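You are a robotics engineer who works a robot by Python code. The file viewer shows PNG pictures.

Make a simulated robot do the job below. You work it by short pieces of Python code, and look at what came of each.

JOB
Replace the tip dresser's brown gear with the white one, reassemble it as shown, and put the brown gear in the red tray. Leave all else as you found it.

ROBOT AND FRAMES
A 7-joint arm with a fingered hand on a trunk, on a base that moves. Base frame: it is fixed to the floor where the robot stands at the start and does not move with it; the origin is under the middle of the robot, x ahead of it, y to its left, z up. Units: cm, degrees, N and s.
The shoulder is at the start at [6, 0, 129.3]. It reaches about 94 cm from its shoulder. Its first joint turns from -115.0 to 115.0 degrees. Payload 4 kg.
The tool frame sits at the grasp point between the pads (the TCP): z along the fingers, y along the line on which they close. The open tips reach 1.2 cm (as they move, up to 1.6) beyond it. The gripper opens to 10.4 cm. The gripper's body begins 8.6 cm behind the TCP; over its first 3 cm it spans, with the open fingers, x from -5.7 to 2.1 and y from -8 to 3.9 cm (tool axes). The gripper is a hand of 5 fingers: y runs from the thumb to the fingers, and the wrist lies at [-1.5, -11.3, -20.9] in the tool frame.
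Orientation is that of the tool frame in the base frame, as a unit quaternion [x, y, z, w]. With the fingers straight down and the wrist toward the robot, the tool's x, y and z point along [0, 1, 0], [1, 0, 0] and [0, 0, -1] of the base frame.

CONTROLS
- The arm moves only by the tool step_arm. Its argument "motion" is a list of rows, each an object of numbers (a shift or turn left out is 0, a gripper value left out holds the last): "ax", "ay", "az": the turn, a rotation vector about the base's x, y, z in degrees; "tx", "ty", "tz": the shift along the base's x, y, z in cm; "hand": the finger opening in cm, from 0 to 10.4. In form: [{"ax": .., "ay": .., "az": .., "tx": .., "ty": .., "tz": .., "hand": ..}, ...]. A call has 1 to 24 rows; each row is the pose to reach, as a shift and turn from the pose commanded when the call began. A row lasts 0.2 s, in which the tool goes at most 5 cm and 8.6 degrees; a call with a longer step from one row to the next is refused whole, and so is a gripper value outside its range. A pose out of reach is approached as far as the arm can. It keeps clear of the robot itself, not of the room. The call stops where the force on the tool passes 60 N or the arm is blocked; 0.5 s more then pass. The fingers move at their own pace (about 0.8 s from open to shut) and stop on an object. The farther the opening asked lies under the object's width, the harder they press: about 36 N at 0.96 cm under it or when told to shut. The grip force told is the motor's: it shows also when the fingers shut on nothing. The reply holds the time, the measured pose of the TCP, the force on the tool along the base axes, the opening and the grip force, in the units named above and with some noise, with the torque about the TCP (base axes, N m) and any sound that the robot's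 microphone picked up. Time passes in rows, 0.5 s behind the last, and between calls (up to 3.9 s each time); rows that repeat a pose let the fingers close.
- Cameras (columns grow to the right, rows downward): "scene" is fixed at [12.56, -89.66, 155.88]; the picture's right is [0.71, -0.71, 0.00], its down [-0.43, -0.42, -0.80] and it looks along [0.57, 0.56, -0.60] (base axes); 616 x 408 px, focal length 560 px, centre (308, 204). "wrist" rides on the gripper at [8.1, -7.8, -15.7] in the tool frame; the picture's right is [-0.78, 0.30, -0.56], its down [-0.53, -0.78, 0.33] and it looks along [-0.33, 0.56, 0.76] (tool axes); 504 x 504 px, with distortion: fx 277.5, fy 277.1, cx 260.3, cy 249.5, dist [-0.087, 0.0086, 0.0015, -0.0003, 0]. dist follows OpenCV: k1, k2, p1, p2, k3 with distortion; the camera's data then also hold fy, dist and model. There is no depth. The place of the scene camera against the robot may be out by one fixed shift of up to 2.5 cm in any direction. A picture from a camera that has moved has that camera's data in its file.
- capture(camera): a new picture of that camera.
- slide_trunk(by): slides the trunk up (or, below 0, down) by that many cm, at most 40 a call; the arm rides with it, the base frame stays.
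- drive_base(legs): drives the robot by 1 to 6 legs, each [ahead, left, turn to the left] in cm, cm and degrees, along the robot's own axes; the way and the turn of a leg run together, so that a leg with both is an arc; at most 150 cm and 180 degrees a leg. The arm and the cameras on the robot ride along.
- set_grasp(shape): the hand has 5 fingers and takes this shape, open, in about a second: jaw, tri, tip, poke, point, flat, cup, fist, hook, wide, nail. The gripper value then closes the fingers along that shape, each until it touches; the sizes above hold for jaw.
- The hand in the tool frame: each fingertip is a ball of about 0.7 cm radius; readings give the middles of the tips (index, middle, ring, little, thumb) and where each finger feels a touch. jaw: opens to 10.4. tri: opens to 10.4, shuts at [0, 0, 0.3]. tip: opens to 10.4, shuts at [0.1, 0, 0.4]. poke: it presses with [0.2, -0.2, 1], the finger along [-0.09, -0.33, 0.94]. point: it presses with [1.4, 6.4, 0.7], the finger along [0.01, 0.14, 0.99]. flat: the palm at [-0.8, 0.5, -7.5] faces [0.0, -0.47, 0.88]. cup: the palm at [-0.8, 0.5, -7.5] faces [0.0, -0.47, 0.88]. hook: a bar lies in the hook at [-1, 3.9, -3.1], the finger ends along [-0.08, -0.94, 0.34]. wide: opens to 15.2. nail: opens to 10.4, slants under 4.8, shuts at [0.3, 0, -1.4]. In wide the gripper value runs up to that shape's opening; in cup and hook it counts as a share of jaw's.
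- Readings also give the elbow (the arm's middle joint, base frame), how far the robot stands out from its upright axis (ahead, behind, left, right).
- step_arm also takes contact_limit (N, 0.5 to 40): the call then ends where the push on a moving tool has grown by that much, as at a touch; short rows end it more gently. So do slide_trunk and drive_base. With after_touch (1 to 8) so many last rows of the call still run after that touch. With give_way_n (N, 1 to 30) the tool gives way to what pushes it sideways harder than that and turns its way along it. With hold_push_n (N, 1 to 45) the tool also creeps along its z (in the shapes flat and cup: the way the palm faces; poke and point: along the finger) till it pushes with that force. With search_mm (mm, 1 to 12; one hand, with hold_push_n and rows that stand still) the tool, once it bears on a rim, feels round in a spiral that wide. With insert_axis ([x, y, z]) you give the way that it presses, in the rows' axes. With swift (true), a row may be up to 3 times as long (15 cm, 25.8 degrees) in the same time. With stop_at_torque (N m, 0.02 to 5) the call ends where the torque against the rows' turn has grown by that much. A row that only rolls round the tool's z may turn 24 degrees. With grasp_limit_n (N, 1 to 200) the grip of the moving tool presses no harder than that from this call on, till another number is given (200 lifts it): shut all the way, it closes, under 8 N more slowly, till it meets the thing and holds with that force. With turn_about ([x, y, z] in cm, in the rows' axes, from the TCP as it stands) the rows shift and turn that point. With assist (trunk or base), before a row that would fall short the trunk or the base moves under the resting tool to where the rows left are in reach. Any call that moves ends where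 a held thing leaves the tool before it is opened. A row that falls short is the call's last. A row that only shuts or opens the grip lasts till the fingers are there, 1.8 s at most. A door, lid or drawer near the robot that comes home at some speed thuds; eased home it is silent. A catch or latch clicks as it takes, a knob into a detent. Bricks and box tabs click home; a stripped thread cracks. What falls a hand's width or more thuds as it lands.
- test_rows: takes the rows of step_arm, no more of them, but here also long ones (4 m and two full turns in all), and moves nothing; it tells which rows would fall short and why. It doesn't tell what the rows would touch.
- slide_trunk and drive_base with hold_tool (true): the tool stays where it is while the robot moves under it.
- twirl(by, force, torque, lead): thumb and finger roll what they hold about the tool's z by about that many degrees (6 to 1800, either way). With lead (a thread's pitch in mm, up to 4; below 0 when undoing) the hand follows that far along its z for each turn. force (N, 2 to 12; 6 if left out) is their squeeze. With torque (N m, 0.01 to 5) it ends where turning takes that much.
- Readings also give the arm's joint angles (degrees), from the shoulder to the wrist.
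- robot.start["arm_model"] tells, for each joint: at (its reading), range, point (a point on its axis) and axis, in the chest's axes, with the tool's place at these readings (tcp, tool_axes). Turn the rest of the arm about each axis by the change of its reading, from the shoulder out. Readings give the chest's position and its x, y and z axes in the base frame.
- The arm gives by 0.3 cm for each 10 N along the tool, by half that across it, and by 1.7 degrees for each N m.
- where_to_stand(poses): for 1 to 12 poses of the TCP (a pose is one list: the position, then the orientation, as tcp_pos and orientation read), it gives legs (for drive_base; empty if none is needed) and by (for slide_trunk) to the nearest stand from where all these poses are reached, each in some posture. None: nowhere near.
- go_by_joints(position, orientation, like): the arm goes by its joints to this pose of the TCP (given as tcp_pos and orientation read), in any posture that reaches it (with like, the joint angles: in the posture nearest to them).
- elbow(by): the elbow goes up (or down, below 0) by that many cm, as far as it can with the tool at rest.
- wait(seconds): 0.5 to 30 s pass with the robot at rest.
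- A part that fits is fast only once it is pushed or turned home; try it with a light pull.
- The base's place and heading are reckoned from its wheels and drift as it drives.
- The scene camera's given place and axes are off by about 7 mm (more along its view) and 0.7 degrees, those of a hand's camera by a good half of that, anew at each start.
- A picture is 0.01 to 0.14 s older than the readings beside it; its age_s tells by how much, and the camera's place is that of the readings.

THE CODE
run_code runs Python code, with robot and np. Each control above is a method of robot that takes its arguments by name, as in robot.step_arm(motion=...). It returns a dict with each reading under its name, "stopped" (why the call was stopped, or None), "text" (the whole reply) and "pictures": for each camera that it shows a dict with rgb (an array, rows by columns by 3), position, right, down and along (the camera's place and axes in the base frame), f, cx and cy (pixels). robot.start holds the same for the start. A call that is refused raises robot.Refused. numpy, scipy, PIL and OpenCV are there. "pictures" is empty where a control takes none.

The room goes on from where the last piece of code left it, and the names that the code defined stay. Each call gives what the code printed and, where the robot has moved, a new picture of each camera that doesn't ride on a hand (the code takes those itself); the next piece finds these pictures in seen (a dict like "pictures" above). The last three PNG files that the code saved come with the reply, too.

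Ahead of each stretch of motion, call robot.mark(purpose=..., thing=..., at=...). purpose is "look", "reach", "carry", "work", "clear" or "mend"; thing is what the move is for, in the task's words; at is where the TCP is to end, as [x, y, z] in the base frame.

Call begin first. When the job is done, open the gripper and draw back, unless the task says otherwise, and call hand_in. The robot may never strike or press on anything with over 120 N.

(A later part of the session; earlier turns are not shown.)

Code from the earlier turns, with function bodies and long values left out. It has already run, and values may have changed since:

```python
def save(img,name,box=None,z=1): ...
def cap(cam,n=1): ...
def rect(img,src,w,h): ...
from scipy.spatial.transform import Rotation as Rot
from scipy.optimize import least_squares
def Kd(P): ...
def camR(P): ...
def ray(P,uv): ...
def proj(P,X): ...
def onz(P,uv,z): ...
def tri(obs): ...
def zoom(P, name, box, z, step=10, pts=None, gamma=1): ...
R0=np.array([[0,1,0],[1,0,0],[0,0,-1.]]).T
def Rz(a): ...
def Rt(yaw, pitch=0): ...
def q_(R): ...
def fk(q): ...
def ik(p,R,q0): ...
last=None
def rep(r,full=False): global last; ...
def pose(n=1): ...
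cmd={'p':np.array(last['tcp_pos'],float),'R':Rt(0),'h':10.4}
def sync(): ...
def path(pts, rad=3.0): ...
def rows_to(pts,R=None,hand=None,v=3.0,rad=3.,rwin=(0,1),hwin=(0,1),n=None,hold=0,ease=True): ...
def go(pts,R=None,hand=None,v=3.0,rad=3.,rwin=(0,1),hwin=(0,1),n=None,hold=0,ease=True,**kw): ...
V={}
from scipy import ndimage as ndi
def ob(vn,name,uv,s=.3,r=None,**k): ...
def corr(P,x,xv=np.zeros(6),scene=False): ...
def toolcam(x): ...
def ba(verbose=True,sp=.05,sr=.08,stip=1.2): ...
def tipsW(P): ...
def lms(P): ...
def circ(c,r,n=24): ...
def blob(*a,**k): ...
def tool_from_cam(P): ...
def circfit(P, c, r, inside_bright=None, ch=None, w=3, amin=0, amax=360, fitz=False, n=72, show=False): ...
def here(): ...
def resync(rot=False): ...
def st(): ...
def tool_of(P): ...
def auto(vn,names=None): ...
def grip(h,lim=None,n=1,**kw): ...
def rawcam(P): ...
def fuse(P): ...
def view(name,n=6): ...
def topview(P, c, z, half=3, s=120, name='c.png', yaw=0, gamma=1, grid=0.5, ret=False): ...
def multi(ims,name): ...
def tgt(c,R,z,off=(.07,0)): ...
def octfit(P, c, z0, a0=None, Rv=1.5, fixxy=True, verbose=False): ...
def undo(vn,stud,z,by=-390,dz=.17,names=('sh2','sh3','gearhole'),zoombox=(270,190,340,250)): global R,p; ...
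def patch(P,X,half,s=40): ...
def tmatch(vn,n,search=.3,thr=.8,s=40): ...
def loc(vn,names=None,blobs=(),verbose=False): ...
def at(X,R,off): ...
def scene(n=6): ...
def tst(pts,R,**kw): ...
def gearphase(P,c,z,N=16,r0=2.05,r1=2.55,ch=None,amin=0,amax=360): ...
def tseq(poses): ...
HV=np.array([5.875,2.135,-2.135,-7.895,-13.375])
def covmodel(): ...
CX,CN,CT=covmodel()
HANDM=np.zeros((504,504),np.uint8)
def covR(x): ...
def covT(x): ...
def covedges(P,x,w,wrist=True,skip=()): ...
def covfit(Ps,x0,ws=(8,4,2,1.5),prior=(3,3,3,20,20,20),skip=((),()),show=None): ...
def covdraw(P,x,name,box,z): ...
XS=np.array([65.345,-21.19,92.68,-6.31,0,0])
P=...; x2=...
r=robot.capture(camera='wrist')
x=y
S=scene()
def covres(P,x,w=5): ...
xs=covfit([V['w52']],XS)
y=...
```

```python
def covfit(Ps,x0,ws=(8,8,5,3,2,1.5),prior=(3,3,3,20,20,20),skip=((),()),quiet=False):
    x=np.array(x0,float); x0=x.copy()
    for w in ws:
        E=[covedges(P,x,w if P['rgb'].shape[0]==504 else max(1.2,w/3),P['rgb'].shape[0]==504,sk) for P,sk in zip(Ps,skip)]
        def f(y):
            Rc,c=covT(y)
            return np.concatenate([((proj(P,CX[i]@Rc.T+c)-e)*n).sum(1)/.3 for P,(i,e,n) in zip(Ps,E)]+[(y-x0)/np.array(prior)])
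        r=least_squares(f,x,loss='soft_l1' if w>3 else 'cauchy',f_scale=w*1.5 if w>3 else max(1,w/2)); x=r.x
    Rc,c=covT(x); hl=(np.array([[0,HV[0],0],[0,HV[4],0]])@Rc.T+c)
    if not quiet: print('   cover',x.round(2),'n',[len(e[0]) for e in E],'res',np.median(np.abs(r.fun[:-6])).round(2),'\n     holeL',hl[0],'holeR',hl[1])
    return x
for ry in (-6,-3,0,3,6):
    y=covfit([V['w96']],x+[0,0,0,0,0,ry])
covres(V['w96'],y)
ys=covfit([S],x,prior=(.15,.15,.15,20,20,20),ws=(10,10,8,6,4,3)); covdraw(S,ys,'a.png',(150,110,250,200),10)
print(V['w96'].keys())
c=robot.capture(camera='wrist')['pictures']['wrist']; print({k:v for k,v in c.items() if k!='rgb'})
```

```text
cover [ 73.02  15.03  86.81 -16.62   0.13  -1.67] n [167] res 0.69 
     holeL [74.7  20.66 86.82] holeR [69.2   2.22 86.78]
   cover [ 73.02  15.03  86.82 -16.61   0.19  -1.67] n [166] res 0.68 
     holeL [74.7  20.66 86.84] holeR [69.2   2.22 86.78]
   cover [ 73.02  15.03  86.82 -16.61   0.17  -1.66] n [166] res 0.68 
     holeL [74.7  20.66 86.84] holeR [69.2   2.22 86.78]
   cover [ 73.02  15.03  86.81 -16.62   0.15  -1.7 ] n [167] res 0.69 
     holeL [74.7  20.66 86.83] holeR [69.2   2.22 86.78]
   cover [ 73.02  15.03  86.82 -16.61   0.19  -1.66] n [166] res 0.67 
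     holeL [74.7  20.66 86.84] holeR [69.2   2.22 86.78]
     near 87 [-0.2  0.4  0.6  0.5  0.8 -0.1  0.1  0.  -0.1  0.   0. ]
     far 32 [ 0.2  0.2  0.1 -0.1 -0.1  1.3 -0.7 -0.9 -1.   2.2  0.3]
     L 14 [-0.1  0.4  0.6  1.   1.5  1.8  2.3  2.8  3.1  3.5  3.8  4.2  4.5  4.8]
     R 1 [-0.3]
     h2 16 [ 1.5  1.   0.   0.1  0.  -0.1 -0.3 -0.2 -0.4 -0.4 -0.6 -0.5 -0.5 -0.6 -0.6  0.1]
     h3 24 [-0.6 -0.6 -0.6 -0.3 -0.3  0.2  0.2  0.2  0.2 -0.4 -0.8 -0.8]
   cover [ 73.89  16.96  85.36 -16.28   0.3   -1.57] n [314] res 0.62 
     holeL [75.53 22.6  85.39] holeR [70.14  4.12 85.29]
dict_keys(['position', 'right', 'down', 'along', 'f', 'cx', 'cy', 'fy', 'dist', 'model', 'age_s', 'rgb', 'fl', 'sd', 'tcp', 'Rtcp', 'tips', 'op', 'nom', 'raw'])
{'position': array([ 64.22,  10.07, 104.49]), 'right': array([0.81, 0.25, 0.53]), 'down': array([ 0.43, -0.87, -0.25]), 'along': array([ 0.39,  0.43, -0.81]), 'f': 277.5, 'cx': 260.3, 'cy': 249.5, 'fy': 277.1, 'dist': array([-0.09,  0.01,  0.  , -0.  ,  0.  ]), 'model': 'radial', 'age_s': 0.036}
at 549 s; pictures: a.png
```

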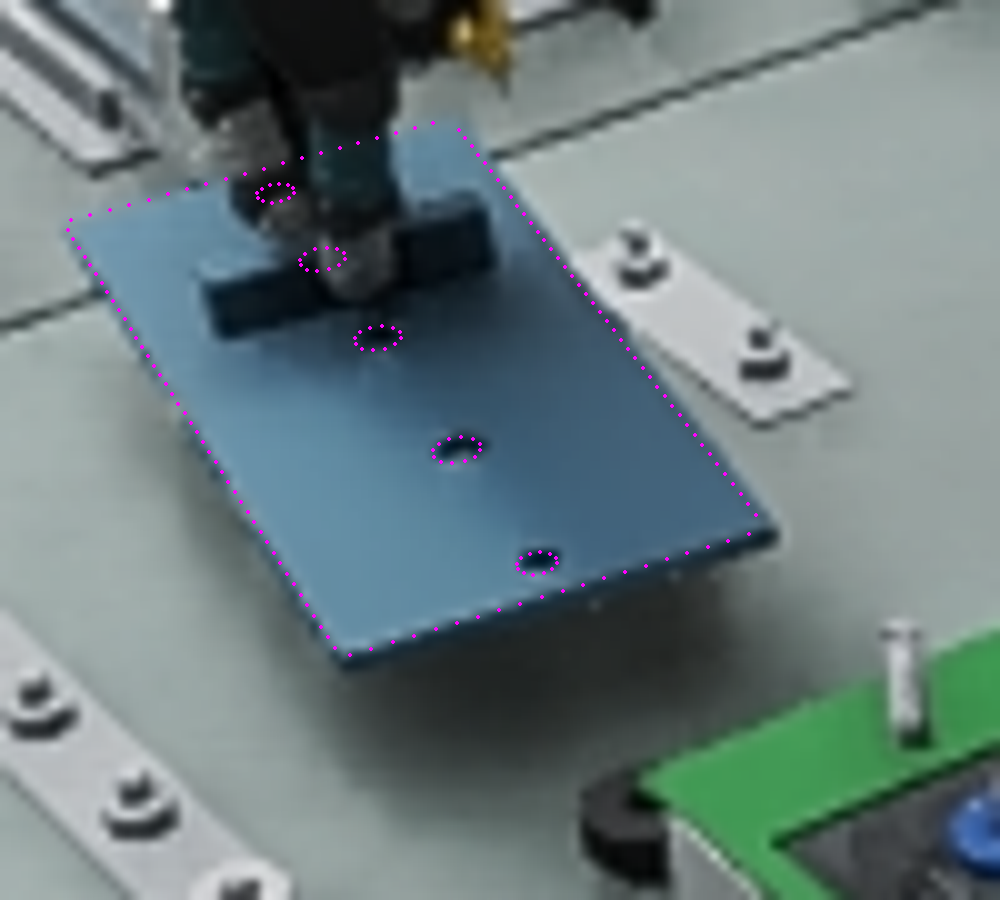

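```python
def covedges(P,x,w,wrist=True,skip=()):
    Rc,c=covT(x); X=CX@Rc.T+c; u=proj(P,X); n=proj(P,X+.02*CN@Rc.T)-u; n/=np.linalg.norm(n,axis=1)[:,None]
    Hh,Ww=P['rgb'].shape[:2]; ok=(u[:,0]>w+2)&(u[:,0]<Ww-w-3)&(u[:,1]>w+2)&(u[:,1]<Hh-w-3)&~np.isin(CT,list(skip))
    if wrist: ok&=HANDM[np.clip(u[:,1],0,503).astype(int),np.clip(u[:,0],0,503).astype(int)]==0
    t=np.arange(-w,w+.01,.1); G=u[:,None]+t[None,:,None]*n[:,None]
    pr=ndi.map_coordinates(P['fl']@np.array([-1,-.2,1.4]),[G[...,1],G[...,0]],order=3,mode='nearest')
    pr2=ndi.map_coordinates(P['fl']@np.array([-.5,-.5,1.]),[G[...,1],G[...,0]],order=3,mode='nearest')
    m=np.isin(CT,['L','far']); pr[m]=pr2[m]*1.5; g=-np.gradient(pr,axis=1)*10
    k=g.argmax(1); ok&=(k>0)&(k<len(t)-1)&(g.max(1)>6)
    e=G[np.arange(len(u)),k]
    return np.where(ok)[0],e[ok],n[ok]
y=covfit([V['w96']],x); covres(V['w96'],y); covdraw(V['w96'],y,'b.png',(0,150,400,504),2.5)
xs=covfit([V['w52']],XS)
```

```text
cover [ 73.03  15.03  86.76 -16.66  -0.28  -2.36] n [177] res 0.35 
     holeL [74.72 20.65 86.73] holeR [69.19  2.21 86.82]
     near 87 [-0.2  0.4  0.7  0.5  0.8 -0.1  0.1  0.  -0.1  0.   0. ]
     far 32 [-0.  -0.1 -0.1 -0.1 -0.  -0.   0.1 -0.1 -0.3  0.1  0. ]
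     L 13 [ 0.5  0.3  0.3  0.1  0.1 -0.1  0.  -0.  -0.2  0.1 -0.1 -0.2 -0.2]
     R 1 [-0.3]
     h2 16 [ 1.3  0.5 -0.1  0.1  0.2 -0.  -0.1 -0.  -0.1 -0.1 -0.4 -0.3 -0.3 -0.4 -0.7  0.1]
     h3 24 [-0.5 -0.6 -0.6 -0.4 -0.4  0.1  0.2  0.2  0.2 -0.3 -0.7 -0.6]
   cover [ 65.34 -21.22  92.72  -6.16   0.07  -0.34] n [147] res 0.26 
     holeL [ 65.97 -15.38  92.73] holeR [ 63.9  -34.52  92.71]
at 549 s; pictures: b.png
```

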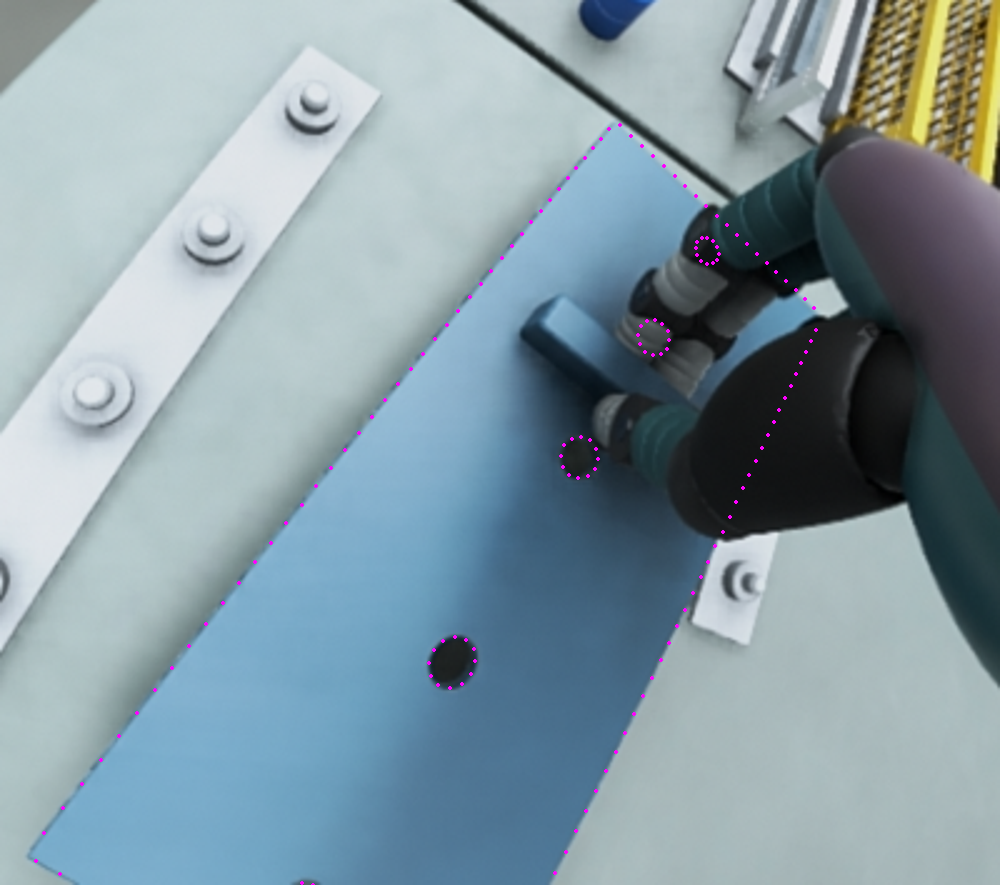

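```python
def handfor(xt,x,p,R):
    Rc,c=covT(x); Rt_,ct=covT(np.array(xt,float)); D=Rt_@Rc.T
    return ct+D@(p-c),D@R
x=y; p,R=tool_of(V['w96']); cmd['p']=p.copy()
XT=np.array([65.335,-21.195,96.2,-6.27,0,0])
t,Rn=handfor(XT,x,p,R); Rcmd=Rn@R.T@cmd['R']; print(t,Rot.from_matrix(Rcmd@R0.T).as_rotvec(degrees=True))
pts=[[72.8,13.5,98.3],[t[0],t[1],98.6],t]
rows,_,_=rows_to(pts,Rcmd,n=24,rad=6,rwin=(.05,.7)); tt=robot.test_rows(motion=rows)['text'].split('\n')[0]; print(len(rows),tt)
if tt.startswith('every'):
    r=go(pts,Rcmd,n=24,rad=6,rwin=(.05,.7),contact_limit=None) if False else go(pts,Rcmd,n=24,rad=6,rwin=(.05,.7))
    print(r['fingertips'])
    P=view('w97'); p,R=loc('w97',blobs=())
    best=[]
    for dy in (-8,-4,0,4,8,12,16):
        y=covfit([P],XT+[0,0,0,dy,0,0],quiet=True); i,e,n=covedges(P,y,1.5); best.append((len(i),y))
    x=max(best,key=lambda b:b[0])[1]; x=covfit([P],x)
    covdraw(P,x,'a.png',(0,150,400,504),2.5)
```

```text
[ 65.38 -21.14  97.5 ] [-2.59  5.94 93.43]
24 every row is in reach
t 554.9 pos [65.28, -21.37, 97.49] rot [-2.63  5.9  93.47] F [0.6, -0.4, -3.6] T [0.14, 0.05, -0.01] op 0.29 gf 36.3 stop None ['touch: [[0.83, 0.17, 0.16], [-0.97, 0.72, 0.56], -, -, [-0.53, -0.63, 0.28]]', "joints allow a turn about the tool's z of: [60.0, -230.0]"]
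   err [-0.1  -0.23 -0.01] [ 0.   -0.05  0.05] q [26.2, 51.8, -3.5, 99.6, -144.7, -54.4, 30.9]
[[0.92, 0.62, 0.21], [-0.81, 1.17, 0.5], [-2.63, -0.42, -6.45], [-3.72, -0.55, -7.13], [-0.72, -0.95, 0.16]]
   loc w97 [ 65.29 -21.31  97.53] ['stripNR', 'stripFR'] dx [ 0.03  0.02  0.02 -0.03  0.03  0.02] res 0.5
   cover [ 62.12 -25.2   98.28  47.59  49.32  40.28] n [56] res 0.51 
     holeL [ 61.23 -20.49 101.68] holeR [ 64.13 -35.92  90.55]
at 555 s; pictures: scene, a.png
```

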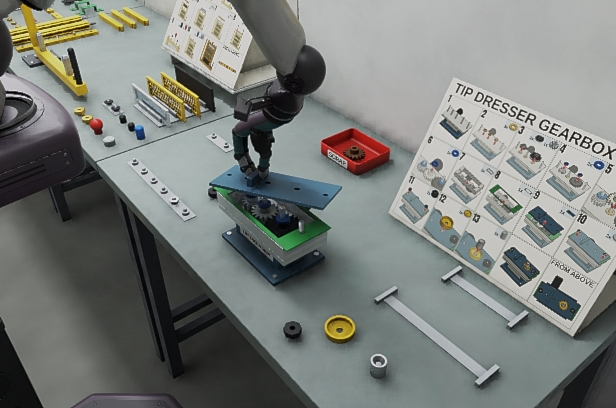

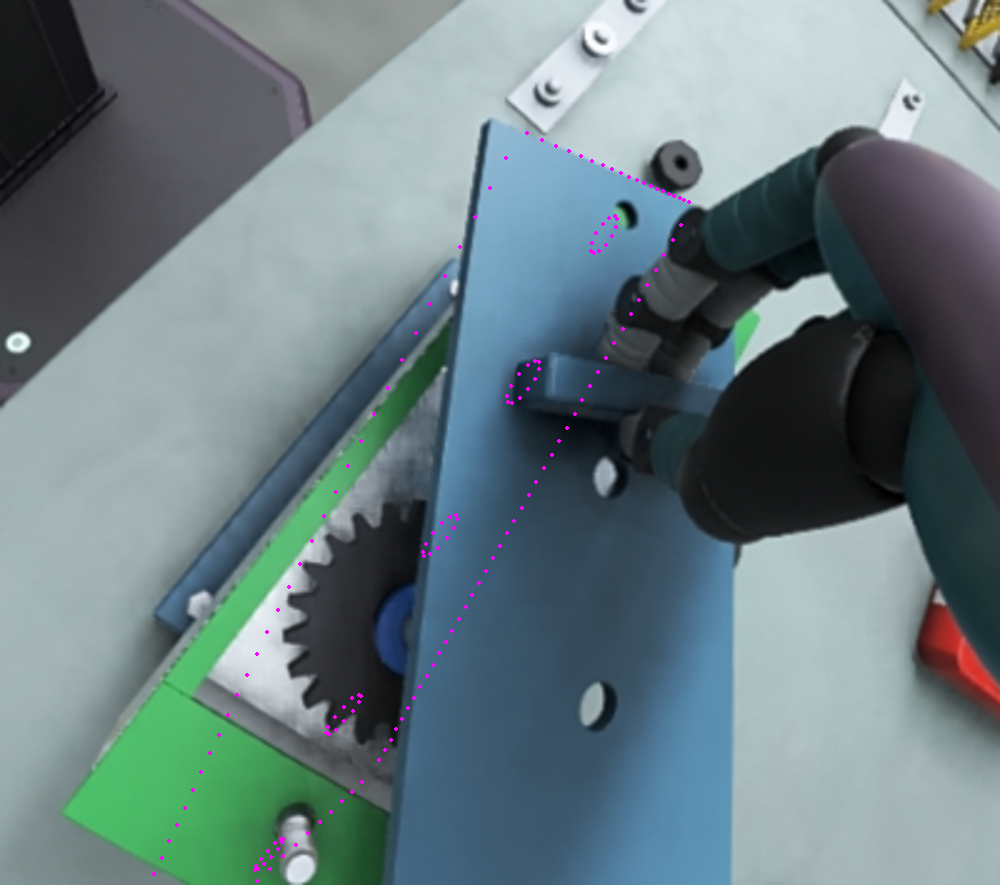

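```python
P=V['w97']; p,R=tool_of(P)
def covpnp(P,obs,x0):
    def f(y):
        Rc,c=covT(y); return np.r_[np.concatenate([proj(P,Rc@np.array(a)+c)[0]-np.array(b) for a,b in obs]),(y[:3]-x0[:3])/.3]
    return least_squares(f,x0).x
x=covpnp(P,[((0,HV[0],0),(249.2,235.5)),((0,HV[2],0),(243.2,340.4)),((0,HV[3],0),(238.8,431.6)),((-5.06,7.23,0),(196,197.6))],np.array([65.3,-21.3,96.2,22,0,0.]))
print(x); x=covfit([P],x,ws=(5,3,2,1.5)); covdraw(P,x,'a.png',(0,150,400,504),2.5)
S=scene(); covdraw(S,x,'b.png',(200,130,350,260),7)
print(last['text'])
```

```text
[ 65.3  -21.52  96.    23.73  -0.94  12.26]
   cover [ 65.26 -21.54  96.15  23.44  -1.15  11.38] n [170] res 0.4 
     holeL [ 62.9  -16.16  96.03] holeR [ 70.63 -33.78  96.41]
time: 554.9
tcp_pos: [65.28, -21.37, 97.49]
orientation: [-0.031, 0.998, -0.047, -0.018]
ft_force: [0.6, -0.4, -3.6]
wrist_torque: [0.14, 0.05, -0.01]
opening: 0.29
gripper_force: 36.3
shape: tri
fingertips: [[0.92, 0.62, 0.21], [-0.81, 1.17, 0.5], [-2.63, -0.42, -6.45], [-3.72, -0.55, -7.13], [-0.72, -0.95, 0.16]]
touch: [[0.83, 0.17, 0.16], [-0.97, 0.72, 0.56], -, -, [-0.53, -0.63, 0.28]]
joint angles: [26.2, 51.8, -3.5, 99.6, -144.7, -54.4, 30.9]
elbow: [53.94, -20.83, 150.15]
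joints allow a turn about the tool's z of: [60.0, -230.0]
trunk travel left (down, up): [-86.5, 12.5]
robot x, y, heading: [23.17, -8.89, -0.2]
stands out: [50.6, 27.6, 27.6, 28.0]
chest position: [23.54, -9.11, 128.47]
chest axes: [[1.0, 0.0, -0.0017], [0.0, 1.0, 0.0002], [0.0017, -0.0002, 1.0]]
at 555 s; pictures: a.png, b.png
```

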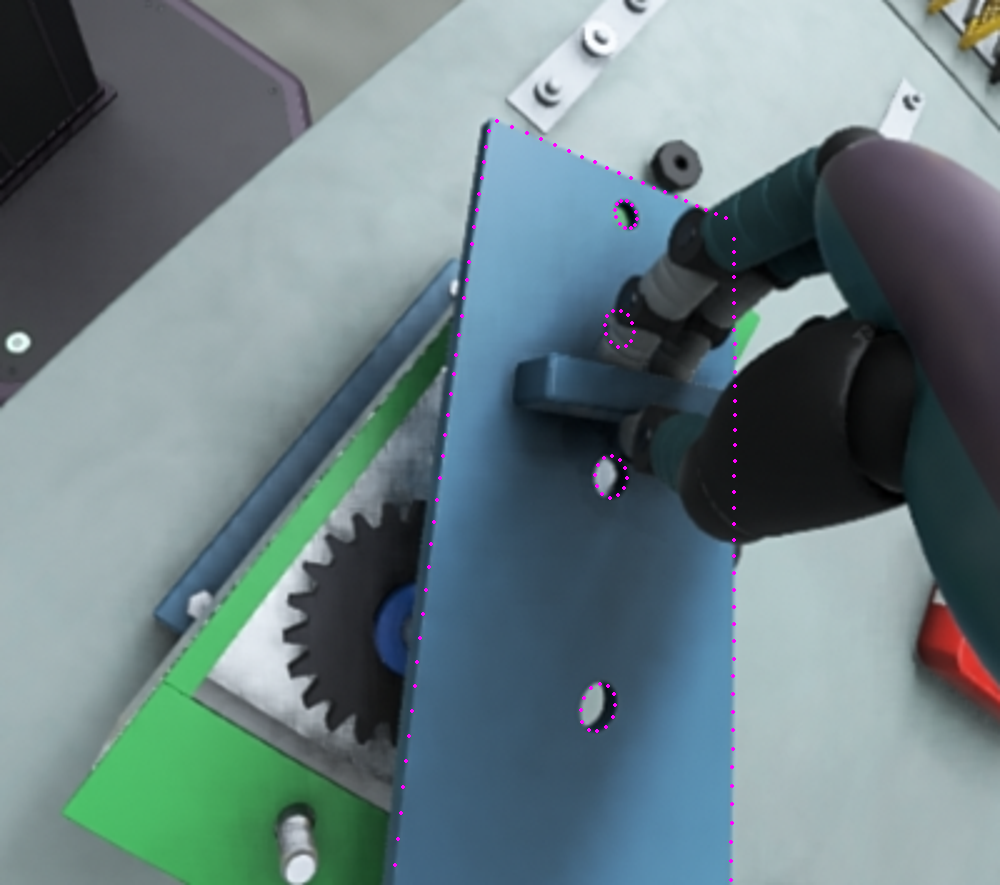

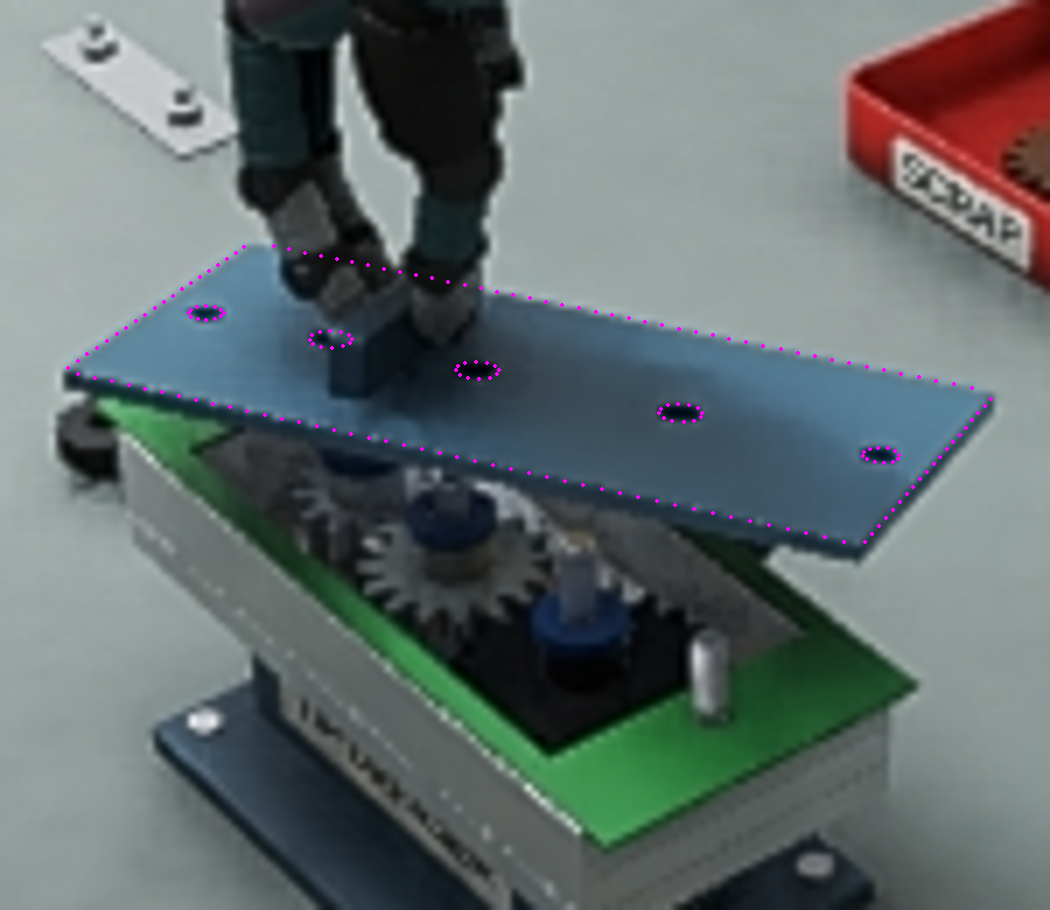

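```python
robot.mark(purpose='mend',thing='cover',at=[65.3,-21.3,97.5])
def covtrack(name,x,lm=True):
    P=view(name,4)
    p,R=loc(name) if lm else tool_of(P)
    best=[]
    for dy in (0,-3,3,-7,7,-12,12,-18,18):
        y=covfit([P],x+np.array([0,0,0,dy,0,.38*dy]),quiet=True,prior=(.4,.4,.4,20,8,10)); i,e,n=covedges(P,y,1.2); best.append((len(i),y))
        if len(i)>135: break
    y=max(best,key=lambda b:b[0])[1]; y=covfit([P],y,ws=(3,2,1.5))
    Rc,c=covT(y); print('   in tool: c',R.T@(c-p),'rel',Rot.from_matrix(R.T@Rc@(Rt(90).T@np.eye(3)).T).as_rotvec(degrees=True))
    return P,p,R,y
r=rep(robot.wait(seconds=.5)); print(r['fingertips'])
P,p,R,x=covtrack('w98',x); covdraw(P,x,'a.png',(0,150,400,504),2.5)
```

```text
t 555.4 pos [65.25, -21.25, 97.5] rot [-2.63  5.9  93.47] F [0.2, -1.7, -4.1] T [0.14, 0.05, 0.0] op 0.34 gf 36.0 stop None ['mean force: [0.36, 0.09, -3.68]', 'touch: [[0.78, 0.3, 0.33], [-1.01, 0.83, 0.49], -, -, [-0.39, -0.51, 0.22]]']
[[0.83, 0.69, 0.33], [-1.0, 1.21, 0.45], [-2.63, -0.42, -6.45], [-3.72, -0.55, -7.13], [-0.48, -0.97, 0.23]]
   loc w98 [ 65.28 -21.23  97.48] ['stripFR'] dx [ 0.03  0.    0.01 -0.01  0.03  0.02] res 0.6
   cover [ 65.18 -21.42  96.08  19.3   -1.66  10.73] n [170] res 0.3 
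     holeL [ 63.21 -15.89  95.92] holeR [ 69.66 -34.02  96.47]
   in tool: c [ 0.06 -0.05  1.41] rel [ -1.85   7.51 -16.27]
at 555 s; pictures: scene, a.png
```

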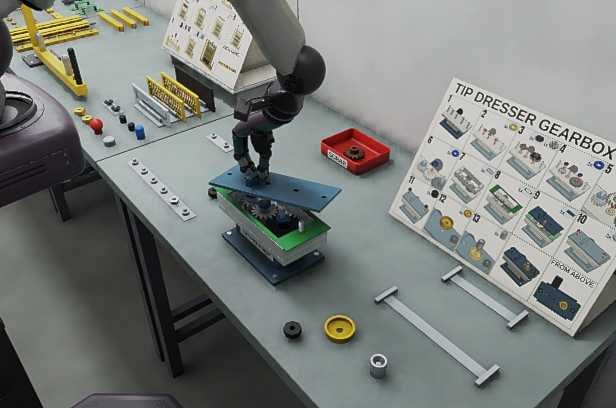

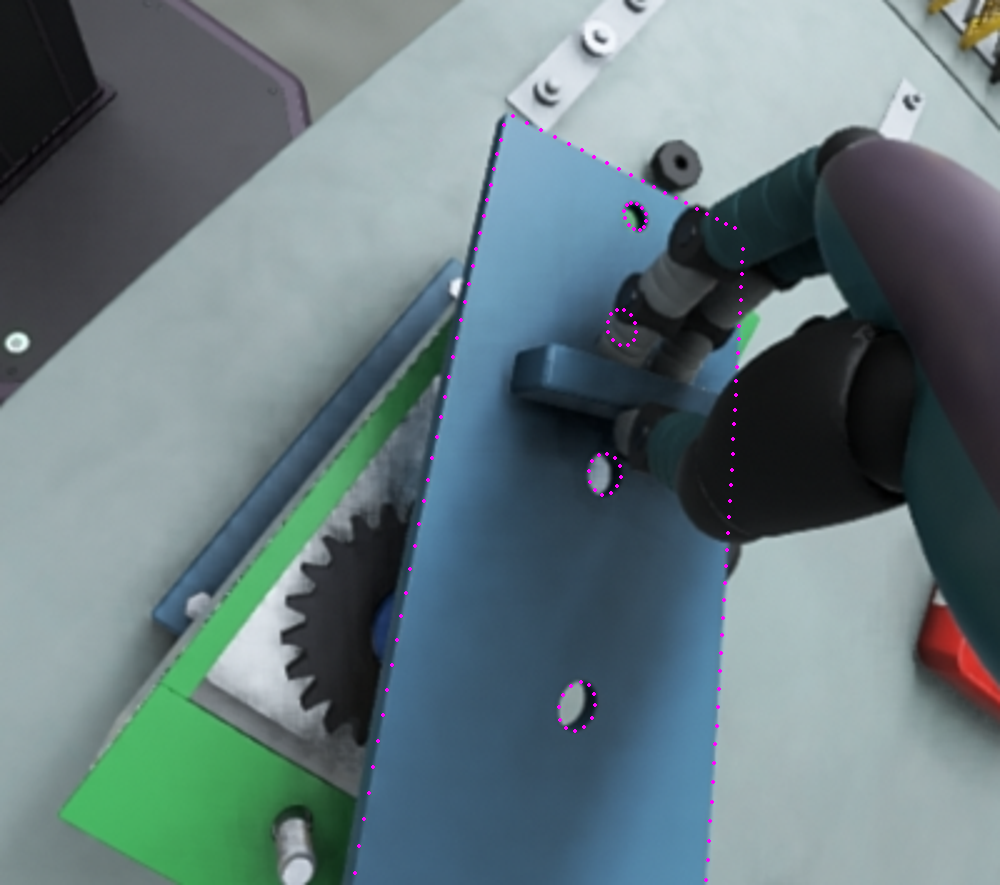

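```python
r=rep(robot.wait(seconds=.5)); print(r['fingertips'])
P,p,R,x=covtrack('w99',x+[0,0,0,-5,0,-2]); covdraw(P,x,'a.png',(0,150,400,504),2.5)
```

```text
t 555.9 pos [65.25, -21.24, 97.5] rot [-2.73  5.81 93.47] F [-0.4, -0.6, -4.0] T [0.15, 0.05, -0.01] op 0.44 gf 35.9 stop None ['mean force: [-0.12, 0.04, -3.77]', 'touch: [[0.99, 0.5, 0.3], [-1.02, 0.59, 0.41], -, -, [-0.05, -0.63, 0.2]]']
[[1.0, 0.92, 0.34], [-0.93, 1.02, 0.4], [-2.63, -0.42, -6.45], [-3.72, -0.55, -7.13], [-0.07, -1.17, 0.28]]
   loc w99 [ 65.36 -21.22  97.49] ['boltNL'] dx [ 0.1   0.01  0.01 -0.02  0.08  0.02] res 1.3
   cover [ 65.12 -21.27  96.07   5.78  -0.38   7.15] n [160] res 0.33 
     holeL [ 64.53 -15.43  96.03] holeR [ 66.48 -34.58  96.16]
   in tool: c [0.19 0.09 1.43] rel [-4.76  4.96 -2.59]
at 556 s; pictures: scene, a.png
```

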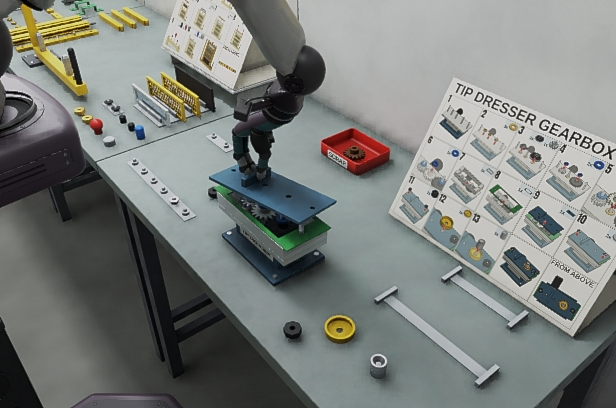

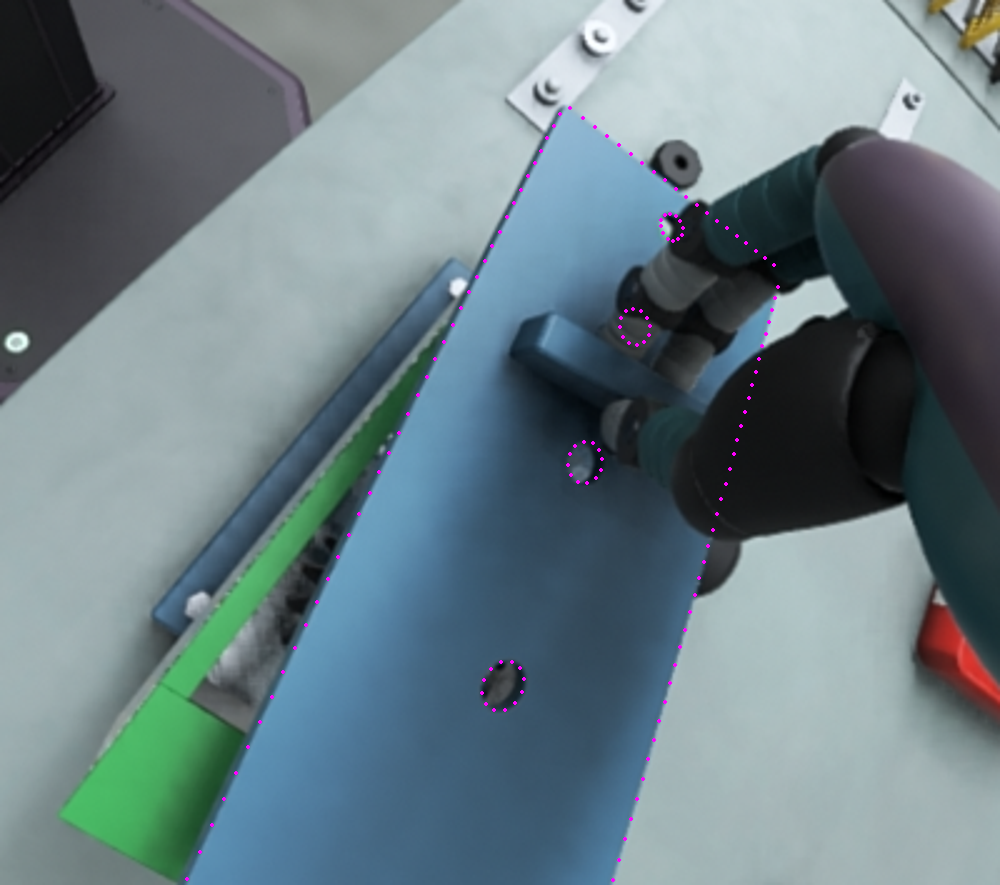

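```python
cmd['p']=p.copy()
ua=Rz(-6.3)@np.array([1.,0,0])
Rn=Rot.from_rotvec(ua*4.8,degrees=True).as_matrix()@cmd['R']
r=go(p+[0.05,0,-.5],Rn,n=1,ease=False); print(r['fingertips'])
P,p,R,x=covtrack('w100',np.array([65.3,-21.2,95.6,-10,2.5,1])); covdraw(P,x,'a.png',(0,150,400,504),2.5)
S=scene(); covdraw(S,x,'b.png',(200,140,350,270),7)
```

```text
t 556.8 pos [65.36, -21.15, 96.99] rot [ 0.54  1.63 93.55] F [-1.2, 0.1, -3.8] T [0.04, 0.01, -0.02] op 0.37 gf 36.6 stop None ['touch: [[0.96, 0.44, 0.29], [-0.88, 0.62, 0.37], -, -, [-0.17, -0.59, 0.23]]', "joints allow a turn about the tool's z of: [160.0, -230.0]"]
   err [-0.05  0.07 -0.  ] [-0.05 -0.07 -0.02] q [29.2, 54.2, -2.1, 97.6, -143.3, -57.8, 27.9]
[[1.1, 0.87, 0.36], [-0.93, 1.02, 0.4], [-2.63, -0.42, -6.45], [-3.72, -0.55, -7.13], [-0.13, -0.97, 0.33]]
   loc w100 [ 65.39 -21.11  97.07] ['boltNL'] dx [ 0.01  0.02  0.01 -0.02  0.01  0.  ] res 0.3
   cover [ 65.1  -21.11  95.65   7.15   2.35   7.24] n [166] res 0.37 
     holeL [ 64.4  -15.28  95.89] holeR [ 66.7  -34.38  95.11]
   in tool: c [0.25 0.03 1.42] rel [-2.71  5.95 -3.5 ]
at 557 s; pictures: scene, a.png, b.png
```

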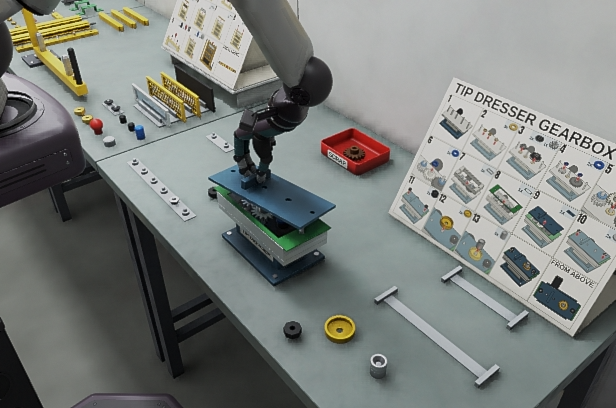

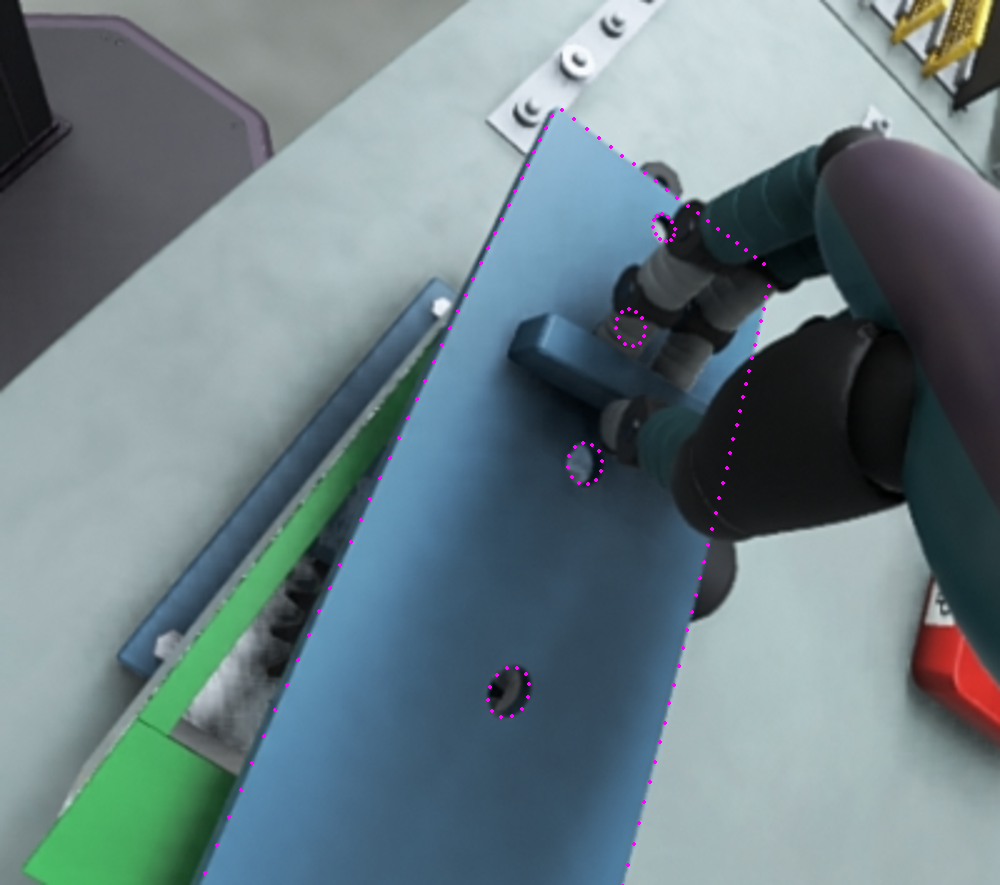

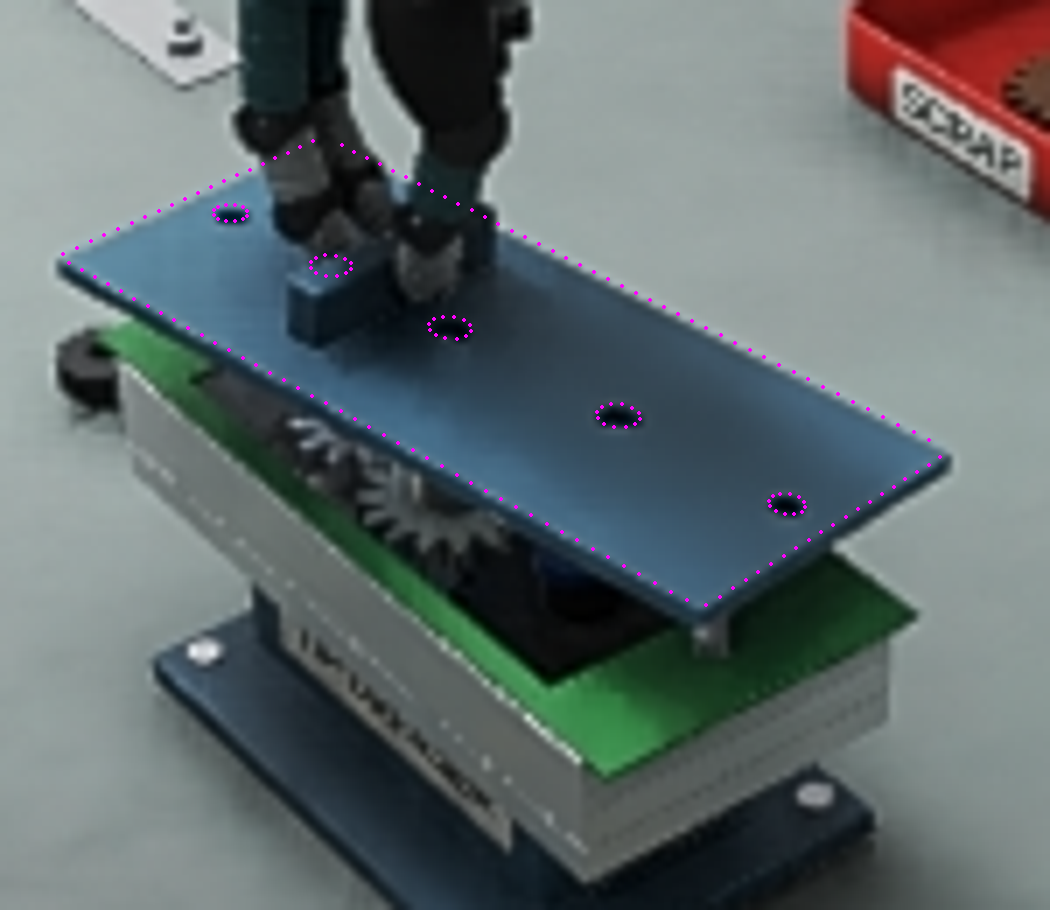

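```python
r=rep(robot.wait(seconds=.5)); print(r['fingertips'])
P,p,R,x=covtrack('w101',x); covdraw(P,x,'a.png',(0,150,400,504),2.5)
for i in range(4):
    c=robot.capture(camera='wrist')['pictures']['wrist']; print(c['age_s'],np.abs(c['rgb'][380:500,120:300].astype(float)-P['fl'][380:500,120:300]).mean())
```

```text
t 557.3 pos [65.35, -21.13, 96.98] rot [ 0.64  1.54 93.55] F [1.2, -0.3, -3.1] T [0.05, -0.01, 0.01] op 0.37 gf 36.3 stop None ['mean force: [0.07, -0.24, -3.5]', 'touch: [[1.11, 0.46, 0.32], [-0.94, 0.57, 0.34], -, -, [-0.08, -0.55, 0.16]]']
[[1.1, 0.87, 0.36], [-0.99, 1.0, 0.35], [-2.63, -0.42, -6.45], [-3.72, -0.55, -7.13], [-0.17, -1.14, 0.26]]
   loc w101 [ 65.39 -21.1   97.06] ['boltNL'] dx [ 0.02  0.01  0.01 -0.01  0.02  0.01] res 0.3
   cover [ 65.11 -21.1   95.63   7.14   2.23   7.24] n [167] res 0.34 
     holeL [ 64.41 -15.27  95.85] holeR [ 66.71 -34.37  95.11]
   in tool: c [0.25 0.03 1.44] rel [-2.52  5.93 -3.49]
0.027 7.918476080246913
0.027 11.244579475308642
0.027 0.6840702160493827
0.027 4.94559799382716
at 557 s; pictures: scene, a.png
```

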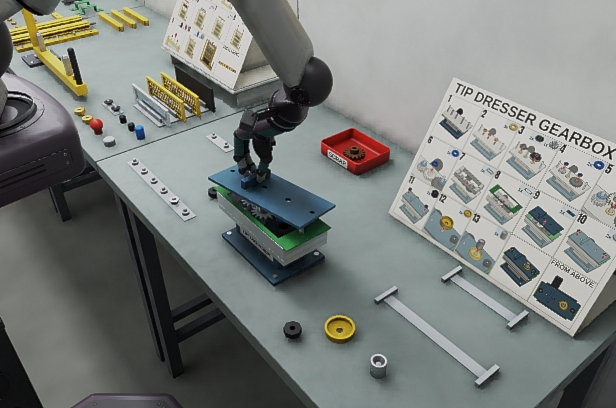

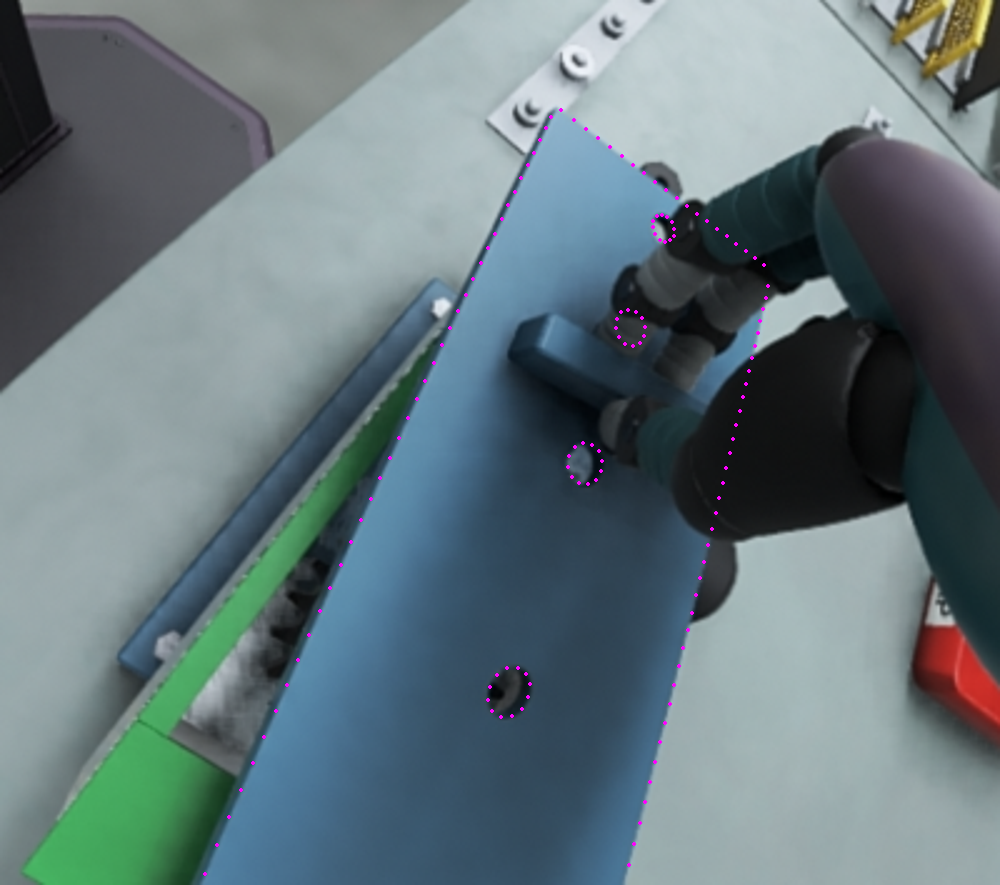

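```python
cmd['p']=p.copy()
robot.mark(purpose='carry',thing='cover',at=[65.4,-21.2,94.1])
XT=np.array([65.335,-21.195,95.65,-6.27,1.3,0])
t,Rn=handfor(XT,x,p,R); Rcmd=Rn@R.T@cmd['R']; print(t,Rot.from_matrix(Rcmd@R0.T).as_rotvec(degrees=True))
r=go(t,Rcmd,n=10,hold=2); print(r['fingertips'])
P,p,R,x=covtrack('w102',XT+[0,0,0,3,0,1]); covdraw(P,x,'a.png',(0,150,400,504),2.5)
S=scene(); covdraw(S,x,'b.png',(200,140,350,270),7)
```

```text
[ 65.43 -21.22  97.11] [-5.58 -3.19 80.1 ]
t 559.8 pos [65.36, -21.33, 97.04] rot [-5.56 -3.62 80.61] F [1.1, -0.6, -3.5] T [0.13, -0.03, 0.25] op 0.47 gf 35.7 stop None ['mean force: [2.08, -0.08, -3.75]', 'touch: [[0.6, 0.6, 0.34], [-0.96, 0.59, 0.37], -, -, [-0.01, -0.55, 0.21]]', "joints allow a turn about the tool's z of: [360.0, -230.0]"]
   err [-0.07 -0.11 -0.07] [ 0.25 -0.27  0.53] q [35.9, 50.9, 1.8, 106.8, -130.5, -46.6, 20.2]
[[0.58, 0.97, 0.3], [-0.99, 1.0, 0.35], [-2.63, -0.42, -6.45], [-3.72, -0.55, -7.13], [0.03, -1.06, 0.28]]
   loc w102 [ 65.43 -21.18  96.98] ['boltNL', 'boltNR', 'qFR'] dx [ 0.01  0.06 -0.04 -0.04 -0.    0.  ] res 1.0
   cover [ 65.37 -21.13  95.54  -7.23   2.14  -0.95] n [160] res 0.33 
     holeL [ 66.11 -15.3   95.76] holeR [ 63.7  -34.39  95.04]
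   in tool: c [0.22 0.06 1.43] rel [-3.03  5.14 -2.1 ]
at 560 s; pictures: scene, a.png, b.png
```

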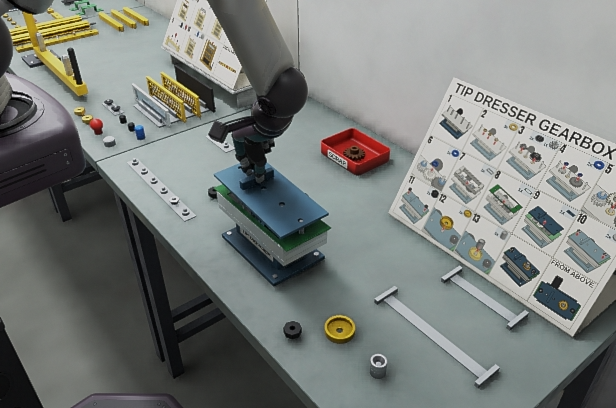

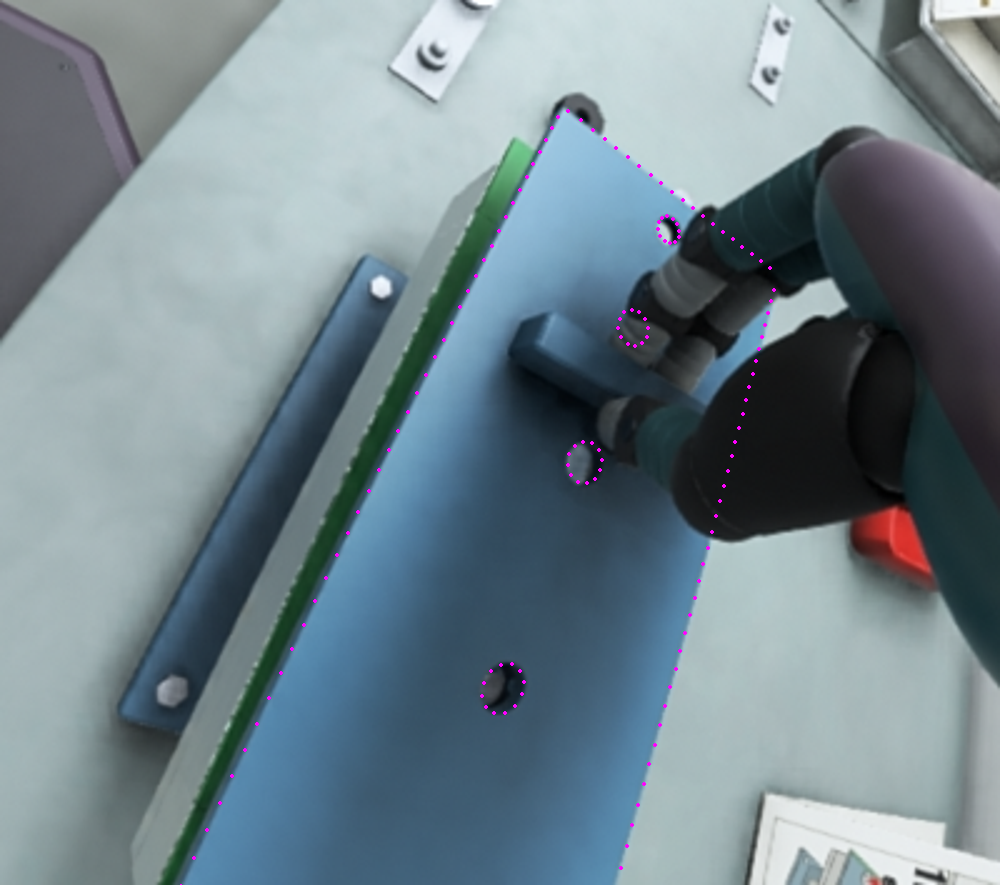

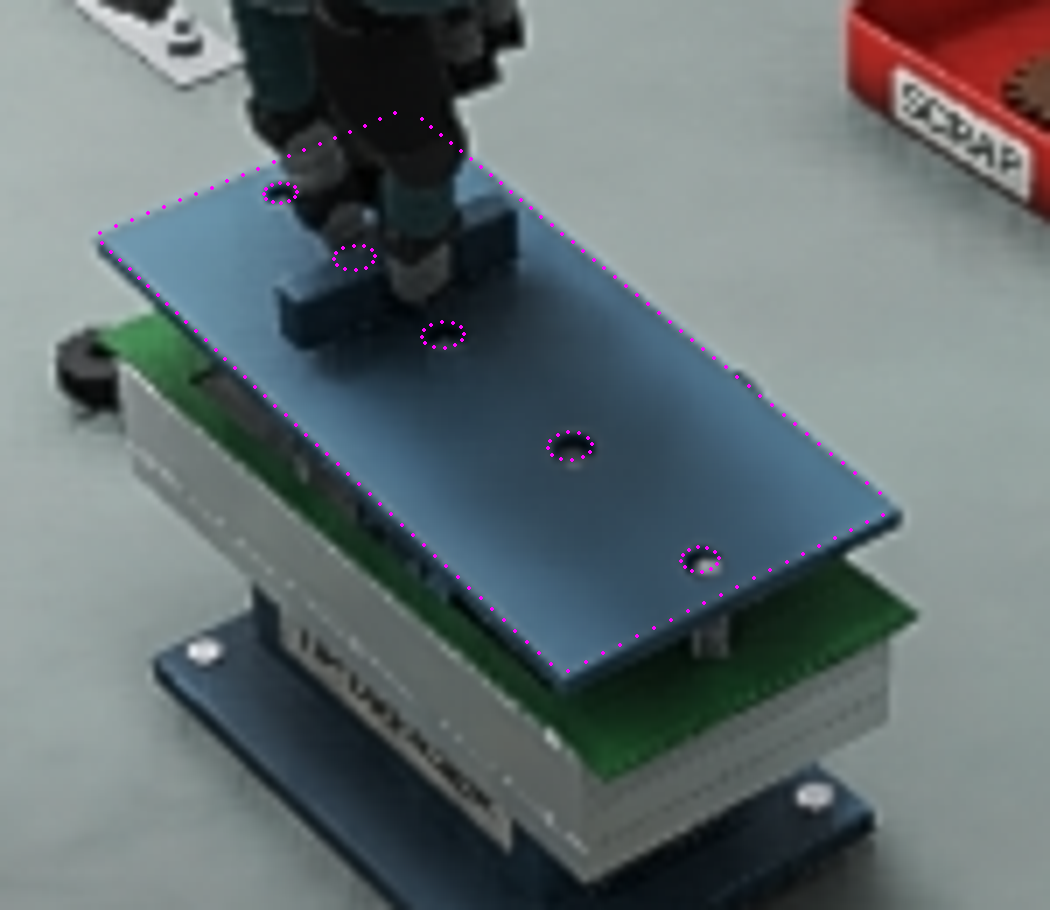

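```python
cmd['p']=p.copy()
Rn=Rz(1.6)@Rot.from_rotvec(Rz(-6.3)@np.array([0,.7,0]),degrees=True).as_matrix()@cmd['R']
t=p+[-.04,-.06,-1.15]
r=go([[t[0],t[1],p[2]-.3],t],Rn,v=.18,rad=.1,ease=False,rwin=(0,.4),contact_limit=3); print(r['fingertips'])
P,p,R,x=covtrack('w103',np.array([65.335,-21.195,r['tcp_pos'][2]-1.45,-6.3,2,0])); covdraw(P,x,'a.png',(0,150,400,504),2.5)
S=scene(); zoom(S,'b.png',(200,140,350,270),7,step=0)
```

```text
t 561.7 pos [65.31, -21.21, 95.78] rot [-4.95 -3.01 81.9 ] F [1.5, -1.2, -2.6] T [0.05, 0.0, 0.11] op 0.47 gf 35.9 stop None ['touch: [[0.57, 0.64, 0.26], [-1.0, 0.54, 0.39], -, -, [0.02, -0.63, 0.21]]', "joints allow a turn about the tool's z of: [360.0, -230.0]"]
   err [-0.08  0.03 -0.05] [ 0.19 -0.14  0.18] q [35.2, 53.0, 1.3, 105.2, -131.4, -46.9, 20.1]
[[0.58, 0.97, 0.3], [-0.99, 1.0, 0.35], [-2.63, -0.42, -6.45], [-3.72, -0.55, -7.13], [0.03, -1.06, 0.28]]
   loc w103 [ 65.39 -21.17  95.83] ['boltNL', 'boltNR', 'qFR', 'sh3'] dx [ 0.03  0.02 -0.02 -0.01  0.01  0.02] res 0.6
   cover [ 65.3  -21.18  94.39  -6.8    2.16  -0.2 ] n [151] res 0.28 
     holeL [ 66.   -15.35  94.61] holeR [ 63.72 -34.45  93.89]
   in tool: c [0.22 0.   1.42] rel [-2.99  5.12 -1.15]
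at 562 s; pictures: scene, a.png, b.png
```

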